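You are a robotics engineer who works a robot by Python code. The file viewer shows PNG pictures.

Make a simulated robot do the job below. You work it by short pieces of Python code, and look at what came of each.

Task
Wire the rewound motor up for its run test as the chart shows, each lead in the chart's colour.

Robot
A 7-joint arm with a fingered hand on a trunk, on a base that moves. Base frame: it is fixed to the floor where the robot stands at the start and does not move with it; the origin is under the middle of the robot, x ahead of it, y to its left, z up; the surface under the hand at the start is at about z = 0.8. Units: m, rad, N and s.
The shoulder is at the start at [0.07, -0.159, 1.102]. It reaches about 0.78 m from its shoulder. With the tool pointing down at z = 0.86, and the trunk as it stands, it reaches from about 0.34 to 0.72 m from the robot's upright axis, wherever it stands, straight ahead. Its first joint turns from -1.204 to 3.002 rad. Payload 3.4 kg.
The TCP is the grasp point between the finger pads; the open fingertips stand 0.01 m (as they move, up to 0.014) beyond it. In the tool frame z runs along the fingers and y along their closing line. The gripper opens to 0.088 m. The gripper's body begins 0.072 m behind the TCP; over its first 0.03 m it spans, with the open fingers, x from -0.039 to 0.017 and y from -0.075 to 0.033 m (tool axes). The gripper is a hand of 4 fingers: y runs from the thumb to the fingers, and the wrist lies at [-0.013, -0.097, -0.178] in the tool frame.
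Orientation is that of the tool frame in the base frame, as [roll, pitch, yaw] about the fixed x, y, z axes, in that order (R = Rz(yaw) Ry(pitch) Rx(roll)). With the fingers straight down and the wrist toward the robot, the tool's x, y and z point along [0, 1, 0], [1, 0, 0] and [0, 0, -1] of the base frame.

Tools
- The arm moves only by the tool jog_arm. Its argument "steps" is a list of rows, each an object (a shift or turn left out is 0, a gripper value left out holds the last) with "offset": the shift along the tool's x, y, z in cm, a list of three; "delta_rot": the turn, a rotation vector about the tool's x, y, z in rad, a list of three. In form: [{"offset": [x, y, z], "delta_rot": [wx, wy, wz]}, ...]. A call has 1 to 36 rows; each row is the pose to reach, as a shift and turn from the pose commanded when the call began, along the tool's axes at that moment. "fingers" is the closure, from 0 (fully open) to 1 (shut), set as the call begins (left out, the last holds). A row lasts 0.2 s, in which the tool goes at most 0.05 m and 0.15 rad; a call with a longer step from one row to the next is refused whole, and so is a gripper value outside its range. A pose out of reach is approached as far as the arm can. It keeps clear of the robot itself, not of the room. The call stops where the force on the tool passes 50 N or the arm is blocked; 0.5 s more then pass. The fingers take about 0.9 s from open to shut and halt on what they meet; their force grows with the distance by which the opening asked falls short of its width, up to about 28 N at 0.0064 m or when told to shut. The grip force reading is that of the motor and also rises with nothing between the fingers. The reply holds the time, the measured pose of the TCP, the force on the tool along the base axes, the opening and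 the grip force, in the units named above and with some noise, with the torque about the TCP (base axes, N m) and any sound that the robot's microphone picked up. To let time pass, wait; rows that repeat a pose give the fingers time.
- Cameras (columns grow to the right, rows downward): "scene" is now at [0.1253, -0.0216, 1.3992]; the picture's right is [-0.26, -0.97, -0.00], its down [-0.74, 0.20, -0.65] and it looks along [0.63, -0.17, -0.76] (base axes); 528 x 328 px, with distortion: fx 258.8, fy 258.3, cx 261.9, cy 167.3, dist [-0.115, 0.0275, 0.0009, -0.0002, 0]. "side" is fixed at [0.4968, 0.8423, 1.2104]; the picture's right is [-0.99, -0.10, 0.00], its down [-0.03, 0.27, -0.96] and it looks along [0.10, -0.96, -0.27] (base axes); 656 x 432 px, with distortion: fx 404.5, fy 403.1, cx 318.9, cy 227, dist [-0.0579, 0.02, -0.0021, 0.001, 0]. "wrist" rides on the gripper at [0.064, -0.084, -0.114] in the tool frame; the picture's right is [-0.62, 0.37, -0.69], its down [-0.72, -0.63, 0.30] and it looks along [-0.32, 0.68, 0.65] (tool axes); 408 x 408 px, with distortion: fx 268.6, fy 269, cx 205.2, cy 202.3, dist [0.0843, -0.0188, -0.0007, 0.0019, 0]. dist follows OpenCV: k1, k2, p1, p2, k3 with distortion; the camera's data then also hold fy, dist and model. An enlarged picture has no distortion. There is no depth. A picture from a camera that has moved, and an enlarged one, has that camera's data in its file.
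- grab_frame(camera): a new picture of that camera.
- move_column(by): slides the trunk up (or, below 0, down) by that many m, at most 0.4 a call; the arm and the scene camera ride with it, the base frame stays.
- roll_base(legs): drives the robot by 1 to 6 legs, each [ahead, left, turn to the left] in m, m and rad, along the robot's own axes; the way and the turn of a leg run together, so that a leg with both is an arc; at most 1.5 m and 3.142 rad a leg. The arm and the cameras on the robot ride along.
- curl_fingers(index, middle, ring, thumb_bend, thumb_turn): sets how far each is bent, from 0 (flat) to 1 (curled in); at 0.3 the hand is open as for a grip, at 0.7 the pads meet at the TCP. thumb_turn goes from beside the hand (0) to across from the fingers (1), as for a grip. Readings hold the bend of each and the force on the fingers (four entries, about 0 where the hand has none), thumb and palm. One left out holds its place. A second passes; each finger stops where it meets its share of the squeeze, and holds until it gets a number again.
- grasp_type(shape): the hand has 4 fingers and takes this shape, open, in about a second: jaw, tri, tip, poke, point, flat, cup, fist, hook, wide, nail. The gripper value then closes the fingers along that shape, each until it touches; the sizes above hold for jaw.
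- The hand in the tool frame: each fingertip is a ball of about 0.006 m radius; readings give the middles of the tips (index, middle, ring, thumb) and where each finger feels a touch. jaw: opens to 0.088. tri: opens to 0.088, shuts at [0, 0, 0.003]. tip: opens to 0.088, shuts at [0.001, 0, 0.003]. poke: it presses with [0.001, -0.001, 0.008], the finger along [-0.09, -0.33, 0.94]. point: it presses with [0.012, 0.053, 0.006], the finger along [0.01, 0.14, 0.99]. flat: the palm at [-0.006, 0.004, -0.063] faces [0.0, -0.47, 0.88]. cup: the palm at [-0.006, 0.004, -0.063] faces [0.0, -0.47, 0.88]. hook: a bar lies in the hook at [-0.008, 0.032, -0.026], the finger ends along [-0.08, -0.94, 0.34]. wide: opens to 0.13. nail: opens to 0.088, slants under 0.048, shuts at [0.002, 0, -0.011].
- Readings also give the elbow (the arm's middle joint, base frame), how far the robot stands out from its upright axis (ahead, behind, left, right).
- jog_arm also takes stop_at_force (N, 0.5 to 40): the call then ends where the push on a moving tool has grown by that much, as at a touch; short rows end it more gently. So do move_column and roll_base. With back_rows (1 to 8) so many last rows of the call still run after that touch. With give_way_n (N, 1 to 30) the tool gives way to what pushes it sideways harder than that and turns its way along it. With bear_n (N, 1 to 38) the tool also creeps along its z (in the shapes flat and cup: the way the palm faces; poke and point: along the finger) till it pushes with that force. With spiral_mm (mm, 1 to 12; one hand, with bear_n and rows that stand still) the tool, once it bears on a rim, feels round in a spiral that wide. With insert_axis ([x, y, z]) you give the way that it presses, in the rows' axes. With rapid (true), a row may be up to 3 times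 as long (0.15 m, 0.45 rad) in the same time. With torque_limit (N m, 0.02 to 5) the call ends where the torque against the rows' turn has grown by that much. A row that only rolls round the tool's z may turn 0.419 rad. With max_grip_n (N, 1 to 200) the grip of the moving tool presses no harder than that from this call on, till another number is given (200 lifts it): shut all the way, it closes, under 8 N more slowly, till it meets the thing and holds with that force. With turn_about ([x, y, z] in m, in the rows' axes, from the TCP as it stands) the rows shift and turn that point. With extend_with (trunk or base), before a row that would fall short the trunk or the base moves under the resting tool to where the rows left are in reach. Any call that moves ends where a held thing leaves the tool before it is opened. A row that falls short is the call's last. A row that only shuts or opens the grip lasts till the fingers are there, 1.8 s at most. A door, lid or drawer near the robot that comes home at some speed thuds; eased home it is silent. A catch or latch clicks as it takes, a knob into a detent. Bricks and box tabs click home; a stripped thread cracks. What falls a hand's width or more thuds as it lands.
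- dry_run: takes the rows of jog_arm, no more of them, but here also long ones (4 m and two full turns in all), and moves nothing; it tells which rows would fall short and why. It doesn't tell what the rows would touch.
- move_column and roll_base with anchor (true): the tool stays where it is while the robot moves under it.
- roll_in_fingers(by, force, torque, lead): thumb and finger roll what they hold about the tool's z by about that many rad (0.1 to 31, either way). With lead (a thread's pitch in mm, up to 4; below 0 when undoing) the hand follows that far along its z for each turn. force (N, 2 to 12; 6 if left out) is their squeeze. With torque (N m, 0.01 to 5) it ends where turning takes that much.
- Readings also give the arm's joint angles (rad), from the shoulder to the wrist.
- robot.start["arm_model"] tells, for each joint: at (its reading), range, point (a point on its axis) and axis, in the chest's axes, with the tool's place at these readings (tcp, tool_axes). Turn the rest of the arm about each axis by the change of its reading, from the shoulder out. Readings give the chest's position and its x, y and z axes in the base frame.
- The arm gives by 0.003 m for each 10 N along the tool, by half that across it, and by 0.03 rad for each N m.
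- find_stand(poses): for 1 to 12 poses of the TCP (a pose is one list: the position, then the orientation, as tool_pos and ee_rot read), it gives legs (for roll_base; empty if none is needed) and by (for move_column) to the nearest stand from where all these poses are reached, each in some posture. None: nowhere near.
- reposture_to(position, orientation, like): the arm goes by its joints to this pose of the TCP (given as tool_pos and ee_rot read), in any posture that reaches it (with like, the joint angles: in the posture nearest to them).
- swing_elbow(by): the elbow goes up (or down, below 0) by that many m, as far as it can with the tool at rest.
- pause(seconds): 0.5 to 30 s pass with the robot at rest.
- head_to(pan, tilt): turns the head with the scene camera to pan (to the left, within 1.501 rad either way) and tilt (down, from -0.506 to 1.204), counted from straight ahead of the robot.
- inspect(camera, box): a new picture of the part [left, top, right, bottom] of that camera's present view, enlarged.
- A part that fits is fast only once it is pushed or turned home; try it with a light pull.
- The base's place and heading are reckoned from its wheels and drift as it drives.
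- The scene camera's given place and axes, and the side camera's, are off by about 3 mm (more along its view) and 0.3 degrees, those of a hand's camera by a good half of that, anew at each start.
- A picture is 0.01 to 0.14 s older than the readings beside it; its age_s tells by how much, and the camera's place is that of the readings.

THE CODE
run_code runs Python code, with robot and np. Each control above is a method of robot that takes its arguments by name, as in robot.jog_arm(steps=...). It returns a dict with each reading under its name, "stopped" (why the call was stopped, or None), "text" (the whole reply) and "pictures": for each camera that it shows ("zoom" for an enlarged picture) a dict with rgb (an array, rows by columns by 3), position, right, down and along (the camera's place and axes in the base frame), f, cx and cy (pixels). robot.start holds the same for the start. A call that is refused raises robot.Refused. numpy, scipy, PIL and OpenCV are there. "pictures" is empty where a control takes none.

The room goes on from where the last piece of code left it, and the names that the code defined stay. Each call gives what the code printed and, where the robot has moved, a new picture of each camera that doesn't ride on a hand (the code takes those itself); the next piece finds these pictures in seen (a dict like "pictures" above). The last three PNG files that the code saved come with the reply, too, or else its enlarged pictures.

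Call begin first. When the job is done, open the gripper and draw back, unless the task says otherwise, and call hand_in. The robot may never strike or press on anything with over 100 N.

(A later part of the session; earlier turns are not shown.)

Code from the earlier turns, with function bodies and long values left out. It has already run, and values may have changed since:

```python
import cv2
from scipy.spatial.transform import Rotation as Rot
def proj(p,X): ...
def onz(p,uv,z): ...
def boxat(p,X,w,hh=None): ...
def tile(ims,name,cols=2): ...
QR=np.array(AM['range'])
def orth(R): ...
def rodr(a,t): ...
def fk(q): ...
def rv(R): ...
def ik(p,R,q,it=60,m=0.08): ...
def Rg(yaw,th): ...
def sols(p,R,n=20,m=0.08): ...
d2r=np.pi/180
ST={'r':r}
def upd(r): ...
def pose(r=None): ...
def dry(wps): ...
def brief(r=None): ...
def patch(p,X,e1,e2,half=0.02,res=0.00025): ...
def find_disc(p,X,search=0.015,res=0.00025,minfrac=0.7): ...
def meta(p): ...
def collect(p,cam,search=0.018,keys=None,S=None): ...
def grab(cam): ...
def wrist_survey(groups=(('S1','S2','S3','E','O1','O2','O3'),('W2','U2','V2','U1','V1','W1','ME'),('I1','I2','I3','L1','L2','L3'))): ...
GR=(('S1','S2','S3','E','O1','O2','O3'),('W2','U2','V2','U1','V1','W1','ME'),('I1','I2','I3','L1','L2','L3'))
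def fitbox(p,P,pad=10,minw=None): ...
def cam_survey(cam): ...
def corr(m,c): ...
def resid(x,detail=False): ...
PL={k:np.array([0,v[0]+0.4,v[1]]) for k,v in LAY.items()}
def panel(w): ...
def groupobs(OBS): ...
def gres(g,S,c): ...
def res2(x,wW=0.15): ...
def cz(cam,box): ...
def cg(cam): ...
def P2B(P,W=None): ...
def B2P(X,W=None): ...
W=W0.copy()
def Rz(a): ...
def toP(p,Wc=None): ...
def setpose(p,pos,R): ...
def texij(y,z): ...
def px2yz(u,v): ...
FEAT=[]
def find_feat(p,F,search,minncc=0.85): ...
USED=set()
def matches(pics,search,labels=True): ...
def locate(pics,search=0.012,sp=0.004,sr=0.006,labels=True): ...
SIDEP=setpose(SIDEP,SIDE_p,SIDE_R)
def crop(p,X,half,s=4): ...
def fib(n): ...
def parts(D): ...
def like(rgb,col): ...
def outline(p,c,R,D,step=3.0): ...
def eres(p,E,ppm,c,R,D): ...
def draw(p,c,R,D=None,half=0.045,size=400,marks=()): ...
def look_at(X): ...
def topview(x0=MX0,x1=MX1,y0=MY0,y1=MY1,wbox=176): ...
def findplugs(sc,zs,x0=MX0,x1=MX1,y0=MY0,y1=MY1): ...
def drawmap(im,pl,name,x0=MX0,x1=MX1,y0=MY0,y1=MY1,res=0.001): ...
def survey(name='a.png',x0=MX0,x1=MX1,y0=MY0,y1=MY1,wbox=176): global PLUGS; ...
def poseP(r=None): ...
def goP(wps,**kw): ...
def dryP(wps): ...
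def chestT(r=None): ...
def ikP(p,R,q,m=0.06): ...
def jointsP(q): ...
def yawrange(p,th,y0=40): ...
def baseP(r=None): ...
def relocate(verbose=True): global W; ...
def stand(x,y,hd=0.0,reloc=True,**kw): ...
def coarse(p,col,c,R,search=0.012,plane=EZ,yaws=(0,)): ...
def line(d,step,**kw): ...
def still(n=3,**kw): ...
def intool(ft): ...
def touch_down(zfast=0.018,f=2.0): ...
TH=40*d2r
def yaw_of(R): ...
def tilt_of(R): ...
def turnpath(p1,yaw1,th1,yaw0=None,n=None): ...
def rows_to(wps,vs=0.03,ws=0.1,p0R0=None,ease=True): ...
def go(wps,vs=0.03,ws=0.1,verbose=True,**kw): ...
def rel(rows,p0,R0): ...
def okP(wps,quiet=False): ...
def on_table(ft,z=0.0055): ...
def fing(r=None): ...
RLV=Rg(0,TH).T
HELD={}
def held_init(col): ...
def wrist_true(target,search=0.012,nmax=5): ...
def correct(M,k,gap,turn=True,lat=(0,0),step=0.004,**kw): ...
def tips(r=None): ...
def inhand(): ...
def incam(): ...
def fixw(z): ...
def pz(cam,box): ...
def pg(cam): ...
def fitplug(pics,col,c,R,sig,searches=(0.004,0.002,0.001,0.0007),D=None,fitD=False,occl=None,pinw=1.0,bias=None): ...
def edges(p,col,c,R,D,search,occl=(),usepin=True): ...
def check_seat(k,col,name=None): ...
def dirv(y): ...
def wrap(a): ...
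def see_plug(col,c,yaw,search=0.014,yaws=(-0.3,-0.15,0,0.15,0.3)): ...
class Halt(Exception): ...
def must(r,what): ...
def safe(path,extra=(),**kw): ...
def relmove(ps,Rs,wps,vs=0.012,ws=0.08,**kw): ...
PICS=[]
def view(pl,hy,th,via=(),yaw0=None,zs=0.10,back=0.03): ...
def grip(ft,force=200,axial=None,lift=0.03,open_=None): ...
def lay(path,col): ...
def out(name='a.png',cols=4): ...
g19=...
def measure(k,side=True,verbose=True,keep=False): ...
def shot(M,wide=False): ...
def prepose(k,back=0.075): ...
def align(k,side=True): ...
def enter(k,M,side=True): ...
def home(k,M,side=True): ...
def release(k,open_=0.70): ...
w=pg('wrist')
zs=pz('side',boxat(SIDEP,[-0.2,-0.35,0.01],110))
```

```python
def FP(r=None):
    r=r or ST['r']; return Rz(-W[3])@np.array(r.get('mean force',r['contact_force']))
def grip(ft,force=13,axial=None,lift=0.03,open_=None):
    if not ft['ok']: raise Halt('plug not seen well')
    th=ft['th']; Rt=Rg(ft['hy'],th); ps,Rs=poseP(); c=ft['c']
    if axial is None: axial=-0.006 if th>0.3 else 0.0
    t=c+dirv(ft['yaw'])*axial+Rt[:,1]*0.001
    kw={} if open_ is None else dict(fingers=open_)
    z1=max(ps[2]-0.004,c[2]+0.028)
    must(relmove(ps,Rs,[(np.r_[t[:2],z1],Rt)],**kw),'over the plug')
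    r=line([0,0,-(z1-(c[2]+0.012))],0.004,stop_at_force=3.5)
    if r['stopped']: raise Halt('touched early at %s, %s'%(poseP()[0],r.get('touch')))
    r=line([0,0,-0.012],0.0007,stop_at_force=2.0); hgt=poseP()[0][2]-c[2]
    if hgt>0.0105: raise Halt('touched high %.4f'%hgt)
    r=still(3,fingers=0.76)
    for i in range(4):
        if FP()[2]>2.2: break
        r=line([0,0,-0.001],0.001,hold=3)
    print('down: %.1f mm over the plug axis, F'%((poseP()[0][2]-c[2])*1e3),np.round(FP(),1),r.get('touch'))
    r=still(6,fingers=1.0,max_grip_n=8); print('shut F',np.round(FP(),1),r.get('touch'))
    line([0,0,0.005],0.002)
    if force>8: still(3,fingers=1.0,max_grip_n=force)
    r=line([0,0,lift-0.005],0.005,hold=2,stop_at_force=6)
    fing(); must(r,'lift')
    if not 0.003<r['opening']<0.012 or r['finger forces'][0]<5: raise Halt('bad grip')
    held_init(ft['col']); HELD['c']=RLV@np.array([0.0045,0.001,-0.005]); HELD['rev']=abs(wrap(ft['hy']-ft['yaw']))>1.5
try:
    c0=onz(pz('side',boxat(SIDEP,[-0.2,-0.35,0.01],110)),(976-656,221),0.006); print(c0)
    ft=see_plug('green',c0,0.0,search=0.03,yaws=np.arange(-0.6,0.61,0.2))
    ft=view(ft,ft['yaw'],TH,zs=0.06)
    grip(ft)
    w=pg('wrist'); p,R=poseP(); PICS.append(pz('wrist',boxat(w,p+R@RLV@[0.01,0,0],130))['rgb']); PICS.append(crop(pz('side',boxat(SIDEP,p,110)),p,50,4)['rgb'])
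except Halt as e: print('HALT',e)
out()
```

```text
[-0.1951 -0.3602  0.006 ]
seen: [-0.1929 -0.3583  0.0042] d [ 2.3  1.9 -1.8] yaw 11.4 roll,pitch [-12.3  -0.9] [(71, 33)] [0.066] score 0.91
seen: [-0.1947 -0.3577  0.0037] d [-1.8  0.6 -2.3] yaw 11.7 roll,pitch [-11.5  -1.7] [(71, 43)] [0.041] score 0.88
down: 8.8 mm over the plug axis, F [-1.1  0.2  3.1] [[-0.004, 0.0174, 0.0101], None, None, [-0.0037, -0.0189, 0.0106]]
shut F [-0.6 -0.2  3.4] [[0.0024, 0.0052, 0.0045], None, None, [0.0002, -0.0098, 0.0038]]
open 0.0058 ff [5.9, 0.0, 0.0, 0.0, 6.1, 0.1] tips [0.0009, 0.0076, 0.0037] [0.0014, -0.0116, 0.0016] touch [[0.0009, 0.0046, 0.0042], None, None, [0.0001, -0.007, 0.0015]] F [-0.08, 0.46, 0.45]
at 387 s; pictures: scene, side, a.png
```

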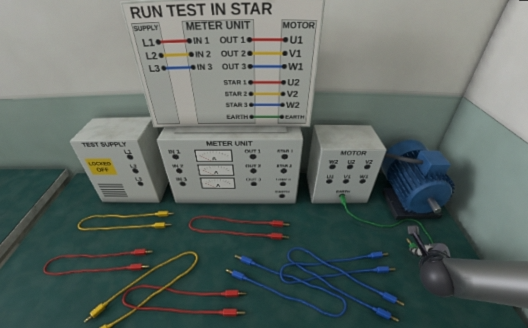

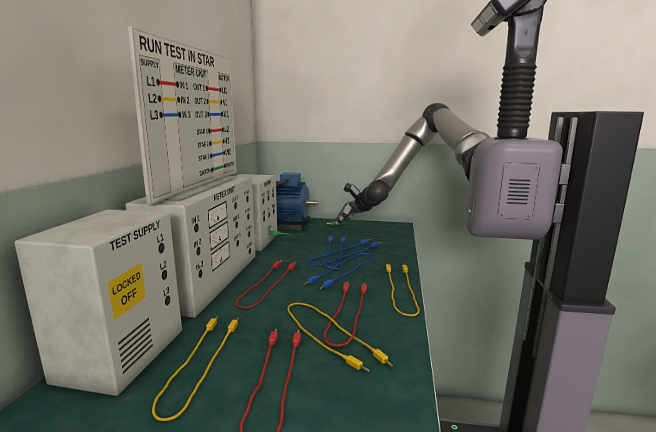

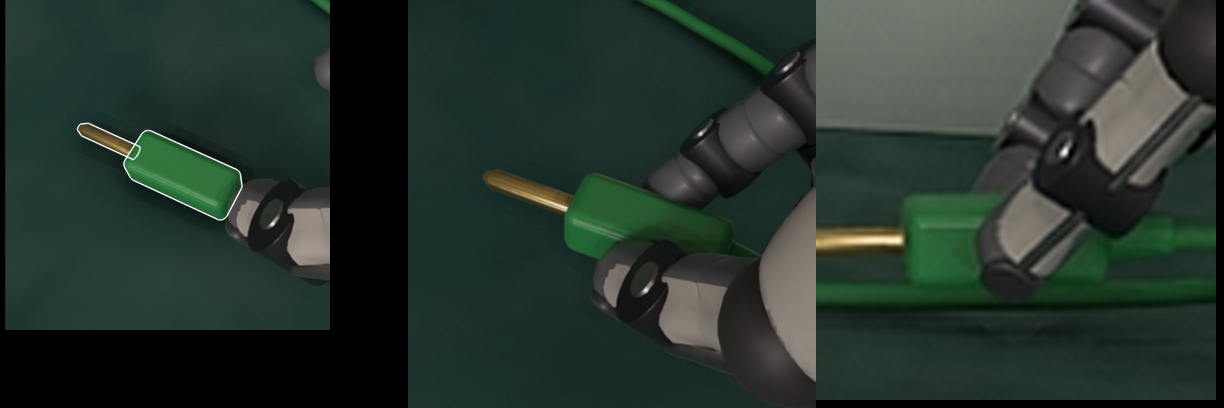

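```python
DIM=np.array([0.015,0.006,0.0024,0.00195,0.018])
def see_plug(col,c,yaw,search=0.014,yaws=(-0.3,-0.15,0,0.15,0.3)):
    c=np.r_[c[:2],0.006]
    w=pg('wrist'); dist=(c-w['position'])@w['along']; z=pz('wrist',boxat(w,c,int(np.clip((0.07+2*search)*w['f']/dist,68,330))))
    sc_,c1,R1=coarse(z,col,c,Rz(yaw),search,yaws=yaws)
    ft=fitplug([z],col,c1,R1,[.004,.004,.0015,.03,.03,.2],searches=(0.003,0.002,0.001,0.0007),bias=0.0001)
    ft['yaw']=yaw+wrap(float(np.arctan2(ft['R'][1,0],ft['R'][0,0]))-yaw); ft['score']=sc_; ft['z']=z; ft['im']=draw(z,ft['c'],ft['R'],half=0.045,size=330); ft['col']=col
    ft['ok']=ft['n'][0][0]>=35 and ft['n'][0][1]>=12
    print('seen:',np.round(ft['c'],4),'d',np.round((ft['c']-c)*1e3,1),'yaw %.1f'%(ft['yaw']/d2r),'roll,pitch',np.round(Rot.from_matrix(ft['R']).as_euler('xyz')[:2]/d2r,1),ft['n'],ft['med'],'score',round(sc_,2))
    return ft
try:
    still(5); fing(); print(ST['r']['gripper_force'])
    safe(turnpath([-0.16,-0.25,0.07],0,TH)+[([-0.13,-0.06,0.07],Rg(0,TH)),(prepose('E'),Rg(0,TH))],[(PL['E']+[-0.015,0,0.006],Rg(0,TH))],vs=0.02,stop_at_force=6); brief(); fing()
    M=align('E'); shot(M,True)
except Halt as e: print('HALT',e)
out()
```

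```text
open 0.0049 ff [5.9, 0.1, 0.1, 0.1, 6.0, 0.0] tips [0.0009, 0.0076, 0.0037] [0.0019, -0.012, 0.0029] touch [[0.0015, 0.005, 0.0041], None, None, [0.0026, -0.0071, 0.003]] F [0.19, 0.18, -0.23]
6.0
t 403.6 p [0.7223, -0.2087, 0.8398] rpy [-3.14, -0.695, -0.087] F [0.1, 0.2, -0.1] open 0.0045 q [1.873, 0.033, 0.705, 1.391, 1.267, 1.333, 0.106] elb [0.4448, -0.2686, 1.1516] chest [0.1163, -0.0912, 1.0856] stop None
open 0.0045 ff [6.1, 0.1, 0.0, 0.1, 6.1, 0.0] tips [0.0009, 0.0076, 0.0037] [0.0013, -0.0112, 0.0028] touch [[0.0011, 0.0044, 0.0035], None, None, [0.0015, -0.0071, 0.0041]] F [0.1, 0.2, -0.1]
 tip [-36.9   0.3   2.8] yaw 5.0 pit 2.7 | loc 8 0.03 | fit [(32, 50), (23, 22)] | hand [ 2.2 -0.4 -4.8] [ 0 -3  5] F [-0.3 -0.  -0.6]
 tip [-12.9   0.5   1.3] yaw -0.4 pit 0.4 | loc 8 0.01 | fit [(33, 56), (22, 23)] | hand [ 2.5 -0.5 -4.8] [ 0 -3  5] F [-0.1 -0.3 -0. ]
 tip [-4.4 -0.4 -2.3] yaw -0.8 pit 0.4 | loc 8 0.01 | fit [(33, 56), (23, 22)] | hand [ 2.4 -0.5 -4.8] [ 1 -3  4] F [-0.2 -0.1 -0.5]
at 409 s; pictures: scene, side, a.png
```

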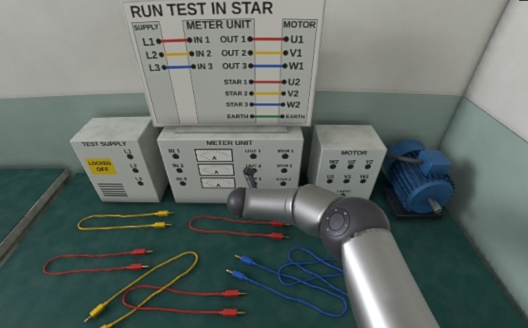

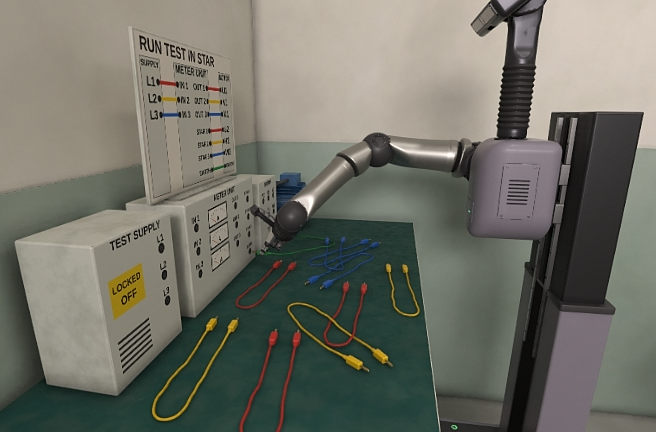

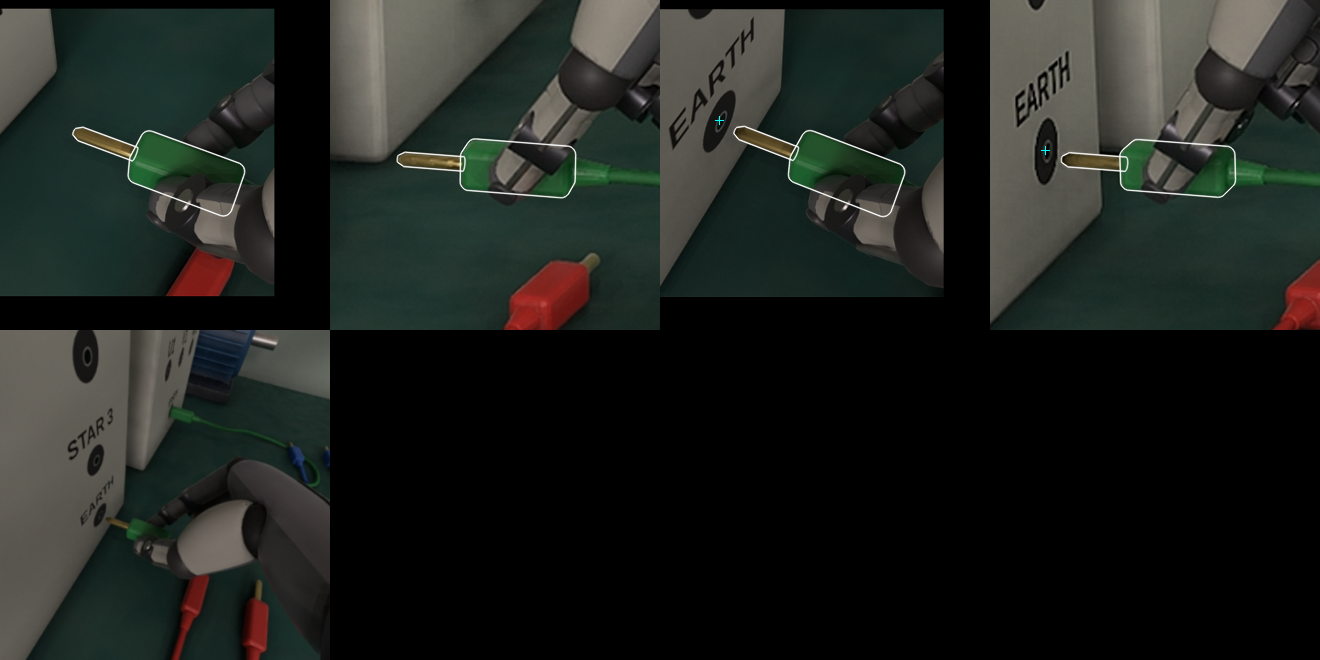

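```python
try:
    M=enter('E',M)
    r=line([0.005-M['e'][0],0,0],0.0007,stop_at_force=5)
    r=still(6,fingers=1.0,max_grip_n=20); fing(); print(r['gripper_force'])
    if r['finger forces'][0]<12:
        r=still(6,fingers=1.0,max_grip_n=200); fing(); print(r['gripper_force'])
    M=measure('E',keep=True)
except Halt as e: print('HALT',e)
out()
```

```text
tip [-1.5 -0.8  1.8] yaw -1.1 pit 0.6 | loc 9 0.01 | fit [(33, 58), (23, 22)] | hand [ 2.5 -0.5 -4.7] [ 1 -3  4] F [-0.4  0.5 -0.3]
 tip [-2.1  1.6  0.3] yaw 1.3 pit 0.7 | loc 8 0.01 | fit [(32, 55), (23, 23)] | hand [ 2.1 -0.5 -4.9] [ 2 -3  6] F [-0.2  0.5  0.2]
 tip [-3.4  0.8 -1. ] yaw 1.5 pit 0.6 | loc 8 0.01 | fit [(32, 55), (22, 23)] | hand [ 2.1 -0.6 -5. ] [ 2 -3  7] F [-0.2 -0.3 -0.7]
 tip [-2.4 -0.4  1.3] yaw 0.8 pit 1.1 | loc 8 0.01 | fit [(32, 56), (23, 22)] | hand [ 2.3 -0.5 -4.7] [ 2 -3  6] F [-0.2  0.4 -0.5]
 tip [-2.6 -0.6 -0.4] yaw 0.6 pit 1.3 | loc 8 0.01 | fit [(32, 56), (23, 22)] | hand [ 2.3 -0.5 -4.7] [ 3 -4  6] F [ 0.3 -0.4 -0.2]
 tip [-1.8  0.2  0.6] yaw 0.5 pit 1.3 | loc 8 0.01 | fit [(32, 56), (23, 23)] | hand [ 2.3 -0.6 -4.7] [ 3 -4  6] F [ 0.  -0.1  0.2]
HALT does not settle
at 420 s; pictures: scene, side, 692_zoom.png, 693_zoom.png, 694_zoom.png
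```

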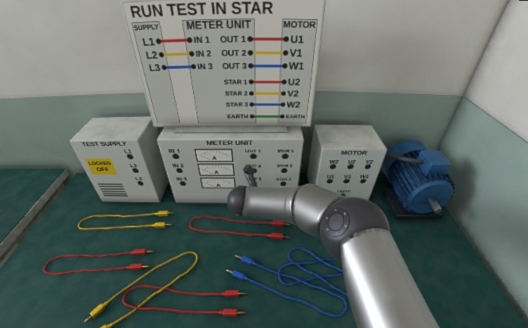

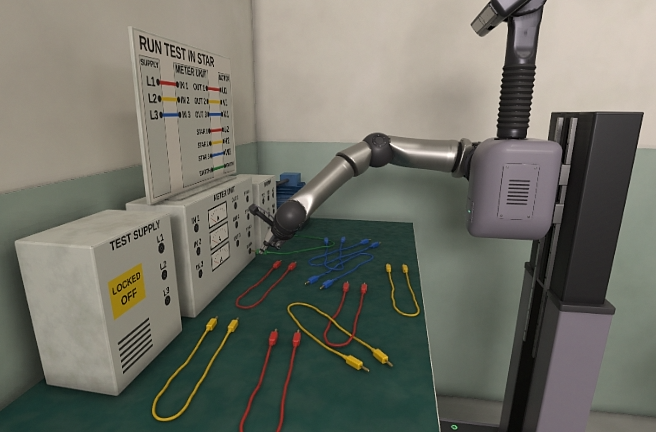

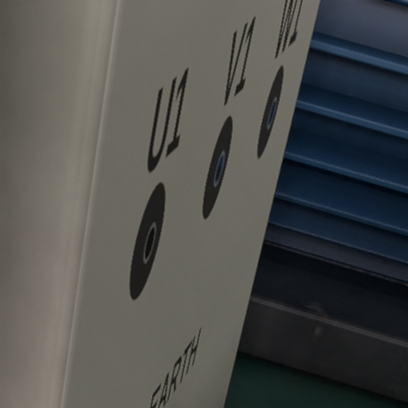

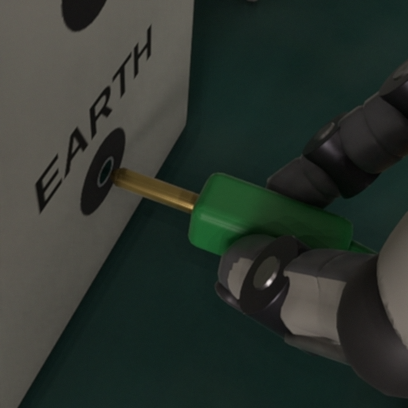

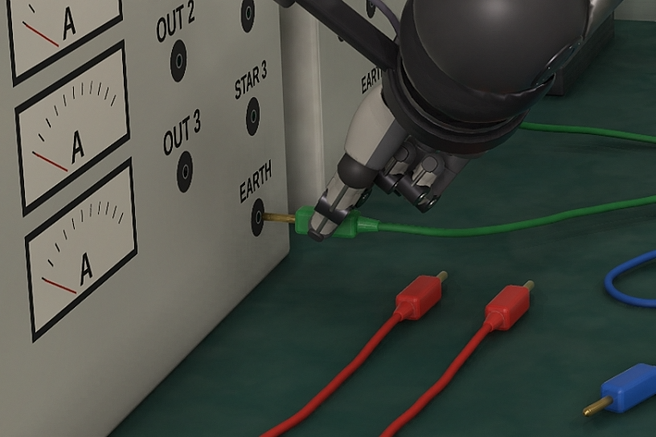

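```python
def enter(k,M,side=True,n=14):
    for i in range(n):
        e=M['e']
        if M['nloc']<3 or M['L']['rms']>0.25 or M['ft']['n'][0][1]<18: raise Halt('poor measure')
        if e[0]>0.0008 and M['lat']<0.0011: return M
        if M['lat']<0.0009 and e[0]>-0.0032: gx,g=0.0018+max(0,e[0]+0.0005),0.5
        else: gx,g=(-0.0015 if e[0]<-0.0009 else -0.002),(0.55 if M['lat']<0.002 else 0.75)
        line([gx-e[0],-g*e[1],-g*e[2]],0.0007); M=measure(k,side)
    raise Halt('does not enter')
try:
    M=enter('E',ST['M'])
    r=line([0.005-M['e'][0],0,0],0.0007,stop_at_force=5)
    r=still(6,fingers=1.0,max_grip_n=20); fing(); print(r['gripper_force'])
    if r['finger forces'][0]<12:
        r=still(6,fingers=1.0,max_grip_n=200); fing(); print(r['gripper_force'])
    M=measure('E',keep=True)
except Halt as e: print('HALT',e); shot(ST['M'])
out()
```

```text
tip [ 1.3  0.4 -0.3] yaw 0.4 pit 1.4 | loc 8 0.02 | fit [(32, 44), (24, 18)] | hand [ 2.3 -0.5 -4.6] [ 3 -4  5] F [ 0.3 -0.  -0.4]
open 0.005 ff [8.8, 0.0, 0.0, 0.0, 8.7, 0.1] tips [0.0013, 0.0081, 0.0043] [0.0011, -0.011, 0.0016] touch [[0.0001, 0.0054, 0.0041], None, None, [0.0005, -0.0066, 0.0025]] F [-1.55, -0.11, -0.2]
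9.5
open 0.005 ff [12.1, 0.0, 0.1, 0.0, 12.7, 0.0] tips [0.0013, 0.0081, 0.0043] [0.0011, -0.011, 0.0016] touch [[0.0011, 0.0048, 0.0032], None, None, [0.001, -0.0076, 0.0028]] F [-0.86, -0.11, -0.07]
12.5
 tip [ 5.2 -0.2 -0.1] yaw 0.4 pit 0.9 | loc 8 0.01 | fit [(32, 30), (24, 12)] | hand [ 2.   0.1 -4.8] [ 3 -3  5] F [-0.2  0.7  0.2]
at 428 s; pictures: scene, side, a.png
```

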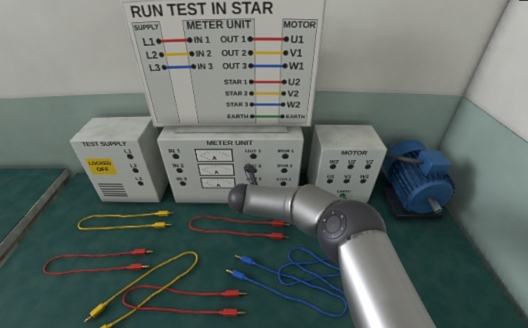

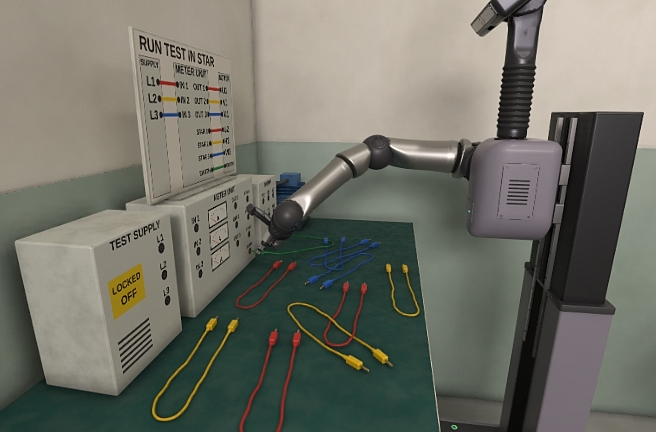

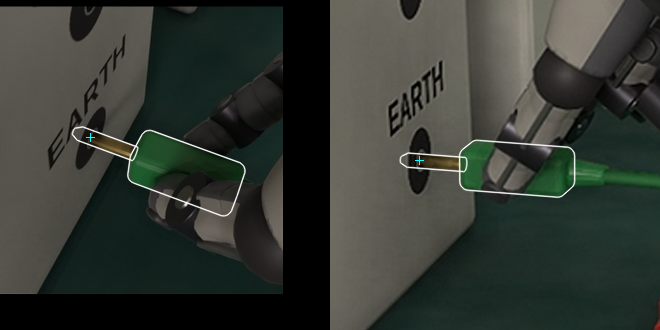

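```python
def squeeze(target=18,n=5):
    for i in range(n):
        if min(ST['r']['finger forces'][0],ST['r']['finger forces'][4])>=target-1.5: break
        still(5,fingers=1.0,max_grip_n=target+2)
    print(' squeeze',ST['r']['finger forces'][0],ST['r']['finger forces'][4])
def home(k,M,side=True):
    heard=[]
    r=line([0.008-M['e'][0],0,0],0.0007,stop_at_force=7); squeeze(); M=measure(k,side)
    if M['e'][0]<0.0045 or M['lat']>0.0015: raise Halt('stuck in the mouth')
    r=line([0.021-M['e'][0],0,0],0.0006,stop_at_force=14,hold=2); heard.append(r.get('heard')); M=measure(k,side)
    for i in range(4):
        if M['e'][0]>0.0174: break
        if FP()[0]<-19: raise Halt('high force, not home')
        r=line([0.002,0,0],0.0005,stop_at_force=14,hold=2); heard.append(r.get('heard')); M=measure(k,side)
    print(' heard',heard); shot(M)
    if M['e'][0]<0.0174: raise Halt('not home')
    return M
try:
    M=home('E',ST['M']); release('E'); line([-0.06,0,0.06],0.015); PICS.append(check_seat('E','green'))
except Halt as e: print('HALT',e); shot(ST['M'])
out()
```

```text
squeeze 19.7 20.1
 tip [ 6.1 -0.2 -0. ] yaw 2.1 pit 0.8 | loc 9 0.01 | fit [(31, 22), (20, 12)] | hand [ 0.9 -0.8 -4.8] [ 3 -3  7] F [-2.3  0.2  0.3]
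 tip [18. -0. -0.] yaw 0.4 pit -0.0 | loc 8 0.02 | fit [(31, 0), (21, 0)] | hand [ 0.5 -0.9 -4.5] [ 3 -3  6] F [-8.1  0.   0.4]
 heard ['snap']
E seat: gap -0.1 mm dz -0.1 [(46, 0)]
at 442 s; pictures: scene, side, a.png
```

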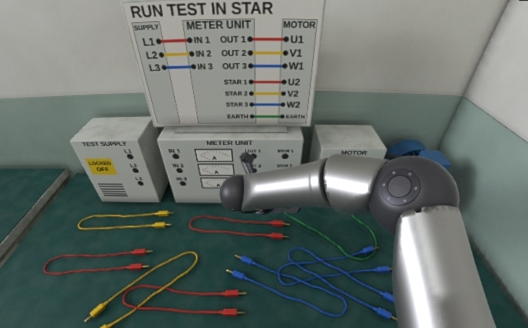

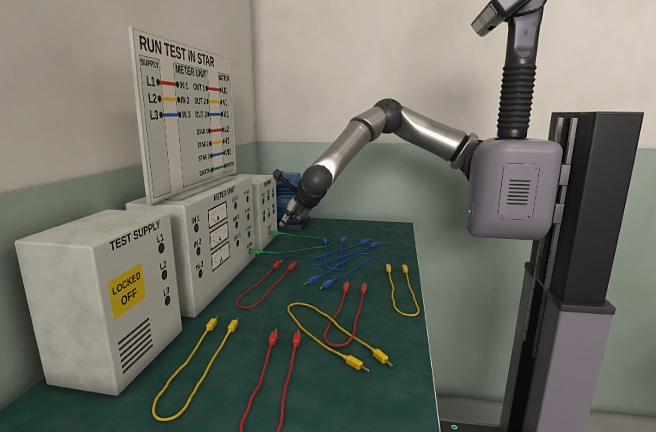

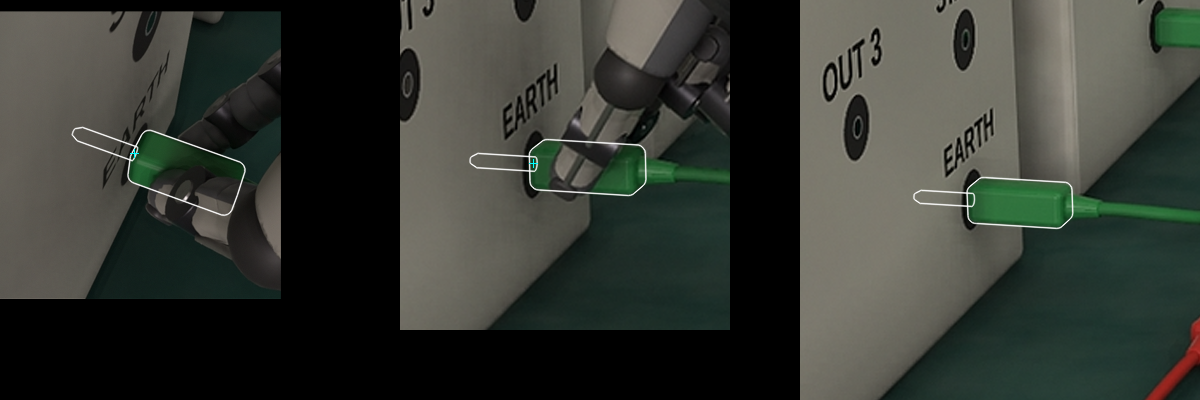

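```python
def park(yaw0=None):
    b=baseP(); p,R=poseP()
    if p[0]>-0.2: safe((np.array([-0.2,p[1],max(p[2]+0.03,0.16)]),R))
    elif p[2]<0.12: safe((np.array([p[0],p[1],0.13]),R))
    tgt=np.array([min(b[0]+0.42,-0.26),max(b[1]-0.42,-0.36),0.28])
    safe(turnpath(tgt,10*d2r,15*d2r,yaw0=yaw0),vs=0.04,ws=0.12)
try:
    park(); brief(); look_at([-0.25,0.05,0]); survey()
except Halt as e: print('HALT',e)
```

```text
t 447.6 p [0.4977, -0.5235, 1.0818] rpy [3.14, -0.261, 0.086] F [0.0, -0.5, -0.2] open 0.0253 q [2.707, 1.461, 0.934, 2.014, 1.15, 1.922, -1.36] elb [0.1854, -0.5286, 1.1315] chest [0.1157, -0.0901, 1.0873] stop None
0 red [-0.0827 -0.0099] -95.7 (19, 13)
1 red [-0.1265 -0.0053] -95.5 (20, 14)
2 red [-0.1838  0.3597] -83.3 (21, 12)
3 red [-0.2275  0.3545] -83.5 (21, 12)
4 red [-0.2883  0.105 ] -88.1 (24, 14)
5 red [-0.3315  0.1055] -90.0 (24, 17)
6 yellow [-0.0491  0.335 ] -85.8 (15, 15)
7 yellow [-0.0929  0.3318] -85.6 (15, 16)
8 yellow [-0.34   0.408] 142.5 (18, 15)
9 yellow [-0.3827  0.3815] 128.3 (18, 14)
10 yellow [-0.3862 -0.0388] -84.2 (25, 16)
11 yellow [-0.4298 -0.0432] -84.7 (20, 14)
12 blue [-0.1748 -0.2476] -74.3 (19, 14)
13 blue [-0.2011  0.0751] 65.6 (20, 14)
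14 blue [-0.2328 -0.2689] -89.3 (25, 14)
15 blue [-0.2418  0.0939] 66.3 (21, 16)
16 blue [-0.3043 -0.2618] -122.5 (28, 16)
17 blue [-0.3393 -0.2355] -120.6 (27, 16)
at 449 s; pictures: scene, side, a.png
```

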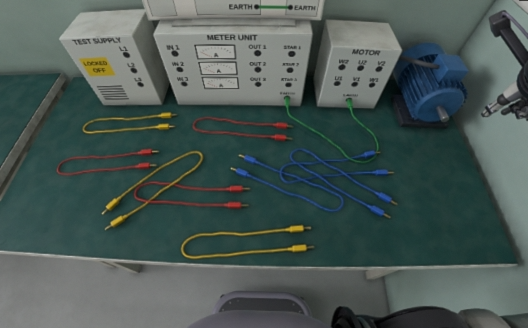

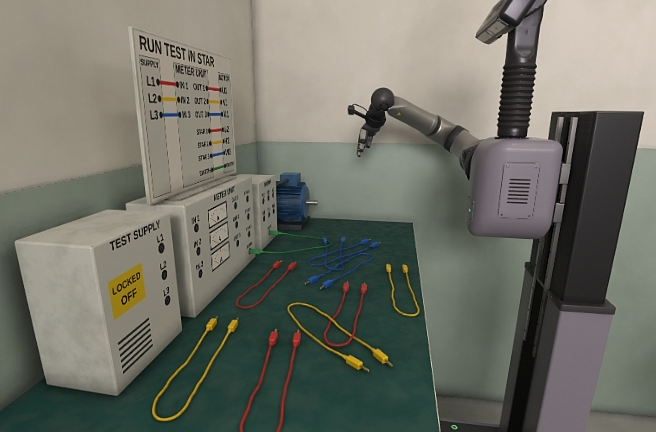

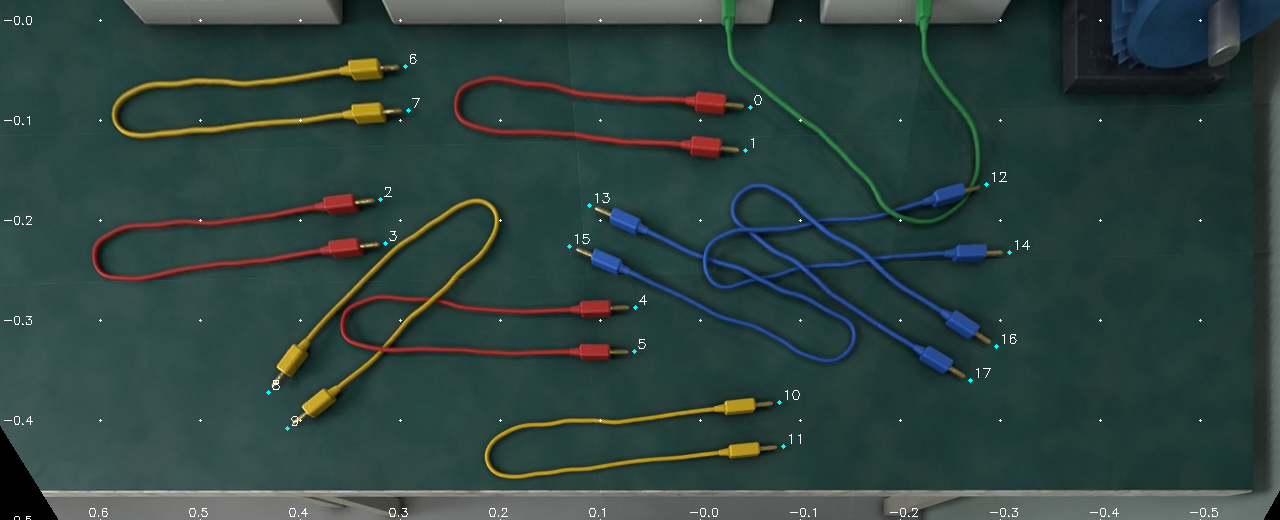

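```python
QREF=np.array([1.95,0.8,0.7,1.7,1.0,1.2,-0.3])
def ik2(p,R,q,it=40,m=0.05):
    q=np.array(q,float); mid=QR.mean(1); half=(QR[:,1]-QR[:,0])/2
    for k in range(it):
        P,Rr,pts,axs=fk(q); e=np.r_[p-P,0.3*rv(R@Rr.T)]
        J=np.vstack([np.cross(axs,P-pts).T,0.3*axs.T]); Ji=J.T@np.linalg.inv(J@J.T+2e-5*np.eye(6))
        u=(q-mid)/half; z=-0.6*u**7; z[:3]+=0.05*(QREF[:3]-q[:3])
        dq=Ji@e+((np.eye(7)-Ji@J)@z if k<6 else 0)
        if k>=6 and np.linalg.norm(e)<3e-4: return q,True
        s=np.abs(dq).max(); dq*=min(1,0.3/s); q=np.clip(q+dq,QR[:,0]+m,QR[:,1]-m)
    return q,False
def simpath(st,keys,cz_=0.295):
    """keys: (position, heading, tilt); starts from a plain pose ahead of the shoulder"""
    cp=np.array([st[0],st[1],cz_]); cR=Rz(st[2] if len(st)>2 else 0); hd=st[2] if len(st)>2 else 0
    prev=(cp+cR@[0.48,-0.18,0]-[0,0,cz_-0.12],hd+0.3,0.3); q,ok=ik2(cR.T@(prev[0]-cp),cR.T@Rg(prev[1],prev[2]),QREF,it=80); worst=9; jump=0; res=[]
    for kf in keys:
        n=int(max(np.linalg.norm(np.array(kf[0])-prev[0])/0.05,abs(kf[1]-prev[1])/0.15,abs(kf[2]-prev[2])/0.15))+1
        for s in np.arange(1,n+1)/n:
            p=prev[0]+(np.array(kf[0])-prev[0])*s; R=Rg(prev[1]+(kf[1]-prev[1])*s,prev[2]+(kf[2]-prev[2])*s)
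            q2,ok=ik2(cR.T@(p-cp),cR.T@R,q)
            if not ok: return None
            jump=max(jump,np.abs(q2-q).max()); q=q2; worst=min(worst,np.minimum(q-QR[:,0],QR[:,1]-q).min())
        prev=(np.array(kf[0]),kf[1],kf[2]); res.append(np.round(q,1).tolist())
    return round(worst,2),round(jump,2),res
D_=d2r
for st in [(-0.69,0.04),(-0.62,0.04),(-0.62,0.14),(-0.62,0.25),(-0.58,0.1)]:
    print(st,simpath(st,[([-0.083,-0.01,0.012],85*D_,0),([-0.10,0.19,0.012],185*D_,0)]))
    print('   ',simpath(st,[([-0.126,-0.005,0.012],85*D_,0),([-0.12,0.125,0.012],185*D_,0)]))
print('blue direct')
for st in [(-0.69,0.04),(-0.69,0.15),(-0.65,0.1),(-0.65,0.2),(-0.62,0.14)]:
    print(st,simpath(st,[([-0.233,-0.269,0.012],-90*D_,TH),([-0.02,-0.26,0.1],0,TH)]),simpath(st,[([-0.175,-0.248,0.012],-74*D_,TH),([-0.02,0.06,0.09],0,TH)]))
```

```text
(-0.69, 0.04) None
    None
(-0.62, 0.04) (np.float64(0.3), np.float64(0.38), [[1.9, 0.5, 0.8, 1.8, 0.9, 0.9, -1.3], [1.8, -0.1, 0.7, 1.0, -0.1, -0.7, -1.4]])
    (np.float64(0.37), np.float64(0.21), [[1.9, 0.5, 0.8, 2.0, 0.9, 1.0, -1.2], [1.9, 0.1, 0.6, 1.3, 0.1, -0.6, -1.6]])
(-0.62, 0.14) (np.float64(0.38), np.float64(0.19), [[2.0, 0.7, 0.7, 1.9, 0.9, 0.8, -1.5], [1.9, 0.1, 0.6, 1.3, 0.1, -0.7, -1.6]])
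    (np.float64(0.35), np.float64(0.18), [[2.0, 0.8, 0.7, 2.1, 0.8, 0.9, -1.4], [2.0, 0.3, 0.5, 1.5, 0.0, -0.7, -1.7]])
(-0.62, 0.25) (np.float64(0.37), np.float64(0.21), [[2.0, 1.0, 0.6, 1.8, 0.9, 0.6, -1.9], [1.9, 0.4, 0.6, 1.3, -0.0, -0.8, -1.8]])
    (np.float64(0.34), np.float64(0.24), [[2.1, 1.2, 0.6, 2.0, 0.8, 0.7, -1.8], [2.0, 0.6, 0.5, 1.4, -0.1, -0.8, -1.8]])
(-0.58, 0.1) (np.float64(0.36), np.float64(0.17), [[2.0, 0.7, 0.7, 2.0, 0.8, 0.9, -1.3], [2.0, 0.1, 0.6, 1.4, 0.1, -0.5, -1.6]])
    (np.float64(0.29), np.float64(0.16), [[2.0, 0.7, 0.7, 2.2, 0.7, 1.0, -1.2], [2.0, 0.3, 0.5, 1.6, 0.1, -0.5, -1.7]])
blue direct
(-0.69, 0.04) (np.float64(0.33), np.float64(0.15), [[1.8, 0.3, 0.4, 1.2, 2.1, 1.7, 0.7], [2.0, 0.5, 0.6, 1.3, 1.1, 1.0, -0.3]]) (np.float64(0.18), np.float64(0.2), [[1.7, 0.2, 0.5, 1.0, 2.0, 1.7, 0.5], [1.6, -0.2, 1.0, 0.7, 1.2, 1.5, -0.3]])
(-0.69, 0.15) (np.float64(0.38), np.float64(0.2), [[1.8, 0.5, 0.4, 1.0, 2.0, 1.6, 0.5], [2.0, 0.7, 0.6, 1.2, 1.1, 0.8, -0.5]]) (np.float64(0.4), np.float64(0.24), [[1.7, 0.4, 0.4, 0.9, 1.8, 1.6, 0.3], [1.9, 0.1, 0.8, 1.2, 1.3, 1.3, -0.1]])
(-0.65, 0.1) (np.float64(0.38), np.float64(0.15), [[1.9, 0.5, 0.4, 1.4, 2.0, 1.6, 0.7], [2.1, 0.7, 0.5, 1.5, 1.0, 1.0, -0.3]]) (np.float64(0.39), np.float64(0.15), [[1.9, 0.4, 0.4, 1.3, 1.9, 1.5, 0.5], [1.9, 0.0, 0.8, 1.3, 1.3, 1.4, -0.0]])
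(-0.65, 0.2) (np.float64(0.37), np.float64(0.18), [[1.9, 0.7, 0.3, 1.2, 1.9, 1.5, 0.5], [2.1, 0.9, 0.5, 1.3, 1.0, 0.8, -0.5]]) (np.float64(0.39), np.float64(0.2), [[1.8, 0.6, 0.4, 1.2, 1.7, 1.5, 0.3], [2.0, 0.2, 0.7, 1.5, 1.2, 1.3, 0.0]])
(-0.62, 0.14) (np.float64(0.36), np.float64(0.15), [[2.0, 0.6, 0.3, 1.5, 1.9, 1.5, 0.7], [2.2, 0.9, 0.5, 1.6, 0.9, 1.0, -0.3]]) (np.float64(0.38), np.float64(0.14), [[1.9, 0.5, 0.3, 1.4, 1.8, 1.5, 0.6], [2.0, 0.1, 0.7, 1.5, 1.3, 1.4, 0.1]])
at 449 s; pictures: none, as the robot has not moved
```

```python
PP_=[dict(d) for d in PLUGS]
try:
    stand(-0.63,0.17)
    pl=PP_[0]; hy=pl['yaw']+np.pi
    ft=view(pl,hy,0); brief(); hy=ft['hy']
    path=[([-0.09,0.04,0.045],Rg(hy+0.3,0)),([-0.10,0.12,0.045],Rg(hy+0.9,0)),([-0.095,0.20,0.04],Rg(190*d2r,0))]
    if not okP([(ft['c']+[0,0,0.006],Rg(hy,0))]+path): raise Halt('reach')
    grip(ft,force=10)
    r0=lay(path,'red'); brief()
except Halt as e: print('HALT',e)
out()
```

```text
relocate: n 44 med 0.03 dW [-1.1 -0.9  0.   0.3]
base [-0.6316  0.1735  0.0003]
seen: [-0.0803 -0.0114  0.0069] d [ 2.4 -1.5  0.9] yaw -96.3 roll,pitch [-0.4 -1. ] [(71, 43)] [0.032] score 0.99
t 457.8 p [0.7102, -0.2198, 0.8425] rpy [-3.139, 0.004, 1.385] F [0.6, -0.8, -0.1] open 0.0273 q [2.032, 0.939, 0.768, 1.855, 1.025, 0.785, -1.845] elb [0.3891, -0.3553, 1.1523] chest [0.1822, 0.0356, 1.0865] stop None
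down: 5.3 mm over the plug axis, F [-1.5 -0.4  2.9] [[0.0019, 0.0097, 0.0081], None, None, [0.0021, -0.0123, 0.0069]]
shut F [-0.6 -0.8  2.7] [[0.0018, 0.0066, 0.0043], None, None, [-0.0003, -0.0068, 0.0019]]
open 0.0065 ff [9.3, 0.0, 0.0, 0.0, 9.3, 0.1] tips [0.0005, 0.0078, 0.0039] [0.0004, -0.0102, 0.0015] touch [[0.0014, 0.0064, 0.0033], None, None, [0.0002, -0.0055, 0.0032]] F [-0.04, -0.12, -0.1]
touch at [-0.0943  0.1998  0.0149] True
seen: [-0.099   0.1963  0.0059] d [-6.3 -3.1 -0.1] yaw 20.7 roll,pitch [0.4 5.2] [(71, 37)] [0.05] score 0.81
t 487.9 p [0.7489, 0.0209, 0.8484] rpy [3.137, -0.007, -3.059] F [0.3, 0.5, -0.1] open 0.0298 q [1.916, -0.084, 0.25, 0.909, 0.506, -1.082, -1.833] elb [0.511, -0.1189, 1.1558] chest [0.1837, 0.0373, 1.0855] stop stopped in row 5: the arm was blocked (hand on something outside); the commanded pose is now the measured one
at 488 s; pictures: scene, side, a.png
```

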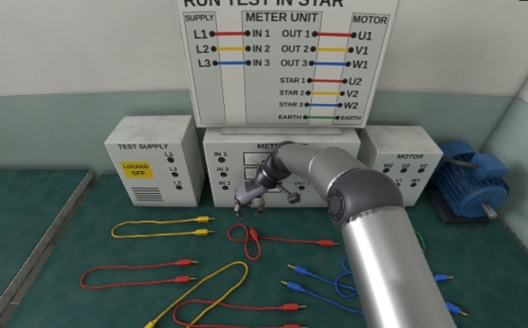

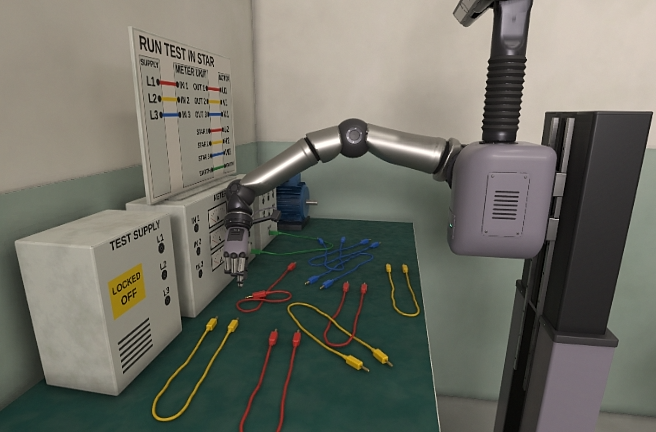

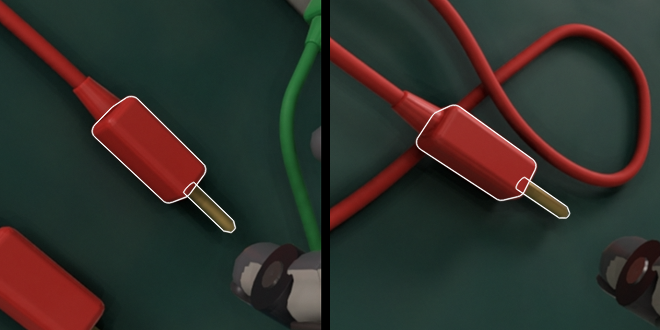

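```python
print(poseP()[0],ST['r'].get('heard'))
r=line([-0.05,0,0.02],0.01); print(r['stopped'],r['contact_force'])
HS=[([-0.013,-0.097,-0.178],0.047),([-0.013,-0.06,-0.125],0.045),([-0.01,-0.025,-0.09],0.03),([-0.012,0.018,-0.068],0.028),([0.069,-0.094,-0.124],0.019),([-0.022,0.02,-0.032],0.012)]
OB={'boxes':([0,-0.30,0],[0.3,0.56,0.24]),'chart':([0.02,-0.12,0.24],[0.3,0.36,0.65]),'motor':([-0.075,-0.56,0],[0.3,-0.355,0.2]),'shaft':([-0.125,-0.46,0.07],[0,-0.41,0.11]),'wall':([-3,-3,-1],[3,-0.555,3]),'bench':([-0.475,-0.56,-0.05],[0.4,1.5,0])}
def clearance(p,R):
    best=(9,None)
    for i,(c,rad) in enumerate(HS):
        X=p+R@np.array(c)
        for nm,(lo,hi) in OB.items():
            d=np.linalg.norm(np.maximum(np.maximum(np.array(lo)-X,X-np.array(hi)),0))-rad
            if nm=='bench' and i==5: d+=0.01
            if d<best[0]: best=(d,(nm,i))
    return best
def guard(wps,p0R0=None,m=0.008):
    p0,R0=p0R0 or poseP(); c0=clearance(p0,R0)[0]
    for p,R in rows_to(wps,0.02,0.1,p0R0=(p0,R0),ease=False):
        d,w=clearance(p,R)
        if d<m and d<c0-0.001: raise Halt('too near: %s %.3f at %s'%(w,d,np.round(p,3)))
_line0=line
def line(d,step,**kw):
    p,R=poseP(); guard([(p+np.array(d,float),R)]); return _line0(d,step,**kw)
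def safe(path,extra=(),**kw):
    if isinstance(path,tuple): path=[path]
    guard(list(path)+list(extra))
    if not okP(list(path)+list(extra)): raise Halt('not in reach')
    return must(goP(path,**kw),'move')
print('clearance where it was blocked',clearance(np.array([-0.068,0.205,0.05]),Rg(190*d2r,0)),'at insertion',clearance(PL['S1']+[-0.016,0,0.005],Rg(0,TH)))
zs=[pz('side',fitbox(SIDEP,np.array([PL[k] for k in gk]),pad=16)) for gk in GR]
for z in zs[:1]+zs[2:]:
    print([(F['name'],np.round((d['X']-F['X'])[1:]*1e3,1).tolist()) for F in FEAT if F['name'] in('lI1','lI3','lO1','lS1','t3','c1','lL1','lW2') for d in [find_feat(z,F,0.006)] if d])
s0=robot.start['pictures']['side']['rgb']; s1=grab('side')['rgb']
tile([s0[10:230,110:310],s1[10:230,110:310],np.clip(np.abs(s0.astype(int)-s1)[10:230,110:310]*3,0,255).astype(np.uint8)],'a.png',3)
```

```text
[-0.0677  0.205   0.0504] None
None [-0.5, 0.7, -0.2]
clearance where it was blocked (np.float64(-0.008646374022850956), ('boxes', 0)) at insertion (np.float64(0.04090209077611241), ('boxes', 3))
[('lI1', [-0.0, -0.0]), ('lO1', [-0.1, -0.0]), ('t3', [-0.0, 0.0]), ('c1', [-0.0, 0.0])]
[('lL1', [0.1, 0.0]), ('lI1', [0.0, -0.0]), ('lI3', [0.0, 0.0])]
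at 490 s; pictures: scene, side, a.png
```

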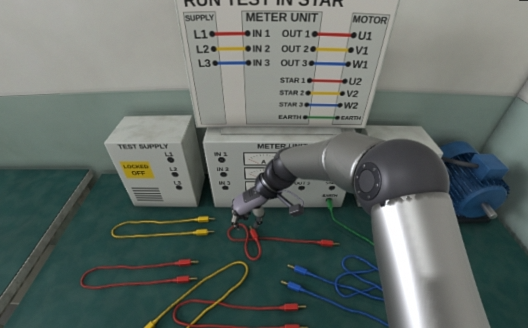

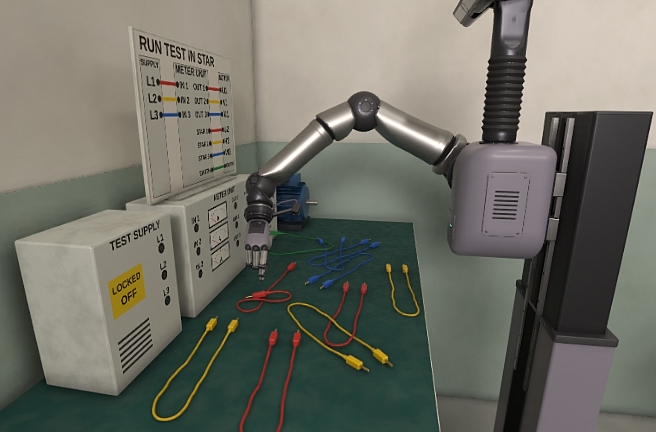

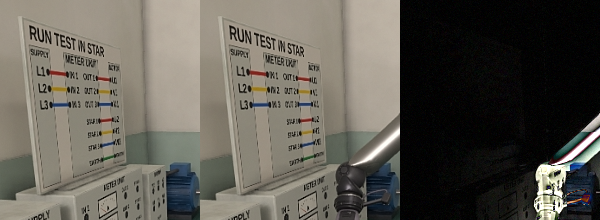

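```python
def lay(path,col,spring=0.0):
    safe(path,vs=0.02); touch_down(0.02); still(5,fingers=0.66); line([0,0,0.04],0.006)
    p,R=poseP(); y=yaw_of(R)+(np.pi if HELD['rev'] else 0)
    return dict(col=col,c=np.r_[p[:2],0.006],yaw=wrap(y+spring),rough=True)
def view(pl,hy,th,yaw0=None,zs=0.10,back=0.03,via=None):
    c=np.r_[pl['c'][:2],0.006]; Rt=Rg(hy,th); pv=c+[0,0,0.038]-dirv(hy)*back
    if via is not None:
        safe(turnpath(via,hy,th,yaw0=yaw0),fingers=0.66); yaw0=hy
    path=turnpath(np.r_[pv[:2],zs],hy,th,yaw0=yaw0)+[(pv,Rt)]
    safe(path,[(c+[0,0,0.006],Rt)],fingers=0.66); upd(robot.pause(seconds=0.5))
    if pl.get('rough'): ft=see_plug(pl['col'],c,pl['yaw'],search=0.022,yaws=np.arange(-1.0,1.01,0.2))
    else: ft=see_plug(pl['col'],c,pl['yaw'])
    hy2=hy+wrap(ft['yaw']-pl['yaw'])
    if abs(hy2-hy)>0.15 or np.linalg.norm((ft['c']-c)[:2])>0.010:
        c=np.r_[ft['c'][:2],0.006]; y1=ft['yaw']
        safe((c+[0,0,0.038]-dirv(hy2)*back,Rg(hy2,th)),[(c+[0,0,0.006],Rg(hy2,th))],vs=0.015); upd(robot.pause(seconds=0.5))
        ft=see_plug(pl['col'],c,y1); hy2+=wrap(ft['yaw']-y1)
    PICS.append(ft['im']); ft['hy']=hy2; ft['th']=th
    return ft
try:
    line([-0.03,-0.02,0.03],0.012)
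    pl=PP_[1]; hy=pl['yaw']+np.pi
    ft=view(pl,hy,0,yaw0=np.pi); hy=ft['hy']
    path=[([-0.125,-0.005,0.04],Rg(hy+0.6,0)),([-0.108,0.0,0.04],Rg(185*d2r,0))]
    if not okP([(ft['c']+[0,0,0.006],Rg(hy,0))]+path): raise Halt('reach')
    grip(ft,force=10)
    r1=lay(path,'red',spring=-0.3)
    line([-0.04,0,0.04],0.012)
    ft=view(r1,r1['yaw'],TH,yaw0=np.pi,via=[-0.2,0.0,0.11]); brief()
    PICS.append(pg('wrist')['rgb'][40:370,:330])
except Halt as e: print('HALT',e)
out()
```

```text
seen: [-0.1251 -0.0033  0.0072] d [1.4 2.  1.2] yaw -97.2 roll,pitch [-0.4 -0.6] [(71, 44)] [0.038] score 0.98
down: 4.7 mm over the plug axis, F [-0.7 -0.2  4.3] [[0.0025, 0.0167, 0.0099], None, None, None]
shut F [ 1.8 -0.2  5.3] [[0.0011, 0.0077, 0.0063], None, None, [-0.0003, -0.0066, 0.0023]]
open 0.0055 ff [9.9, 0.0, 0.1, 0.0, 9.8, 0.1] tips [0.0015, 0.0082, 0.0036] [0.0006, -0.0106, 0.002] touch [[0.002, 0.0049, 0.0042], None, None, [0.0019, -0.0075, 0.0014]] F [-0.46, 0.51, -0.01]
touch at [-0.1069 -0.0002  0.0118] True
seen: [-0.1125 -0.0069  0.0064] d [-4.4 -7.8  0.4] yaw -9.4 roll,pitch [0.5 0.2] [(67, 36)] [0.037] score 0.94
t 538.0 p [0.6601, -0.1707, 0.8413] rpy [-3.137, -0.7, -0.31] F [0.2, -0.3, 0.5] open 0.0302 q [1.969, 0.382, 0.721, 1.972, 1.18, 1.59, 0.473] elb [0.4817, -0.235, 1.1675] chest [0.1828, 0.0372, 1.0846] stop None
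at 538 s; pictures: scene, side, a.png
```

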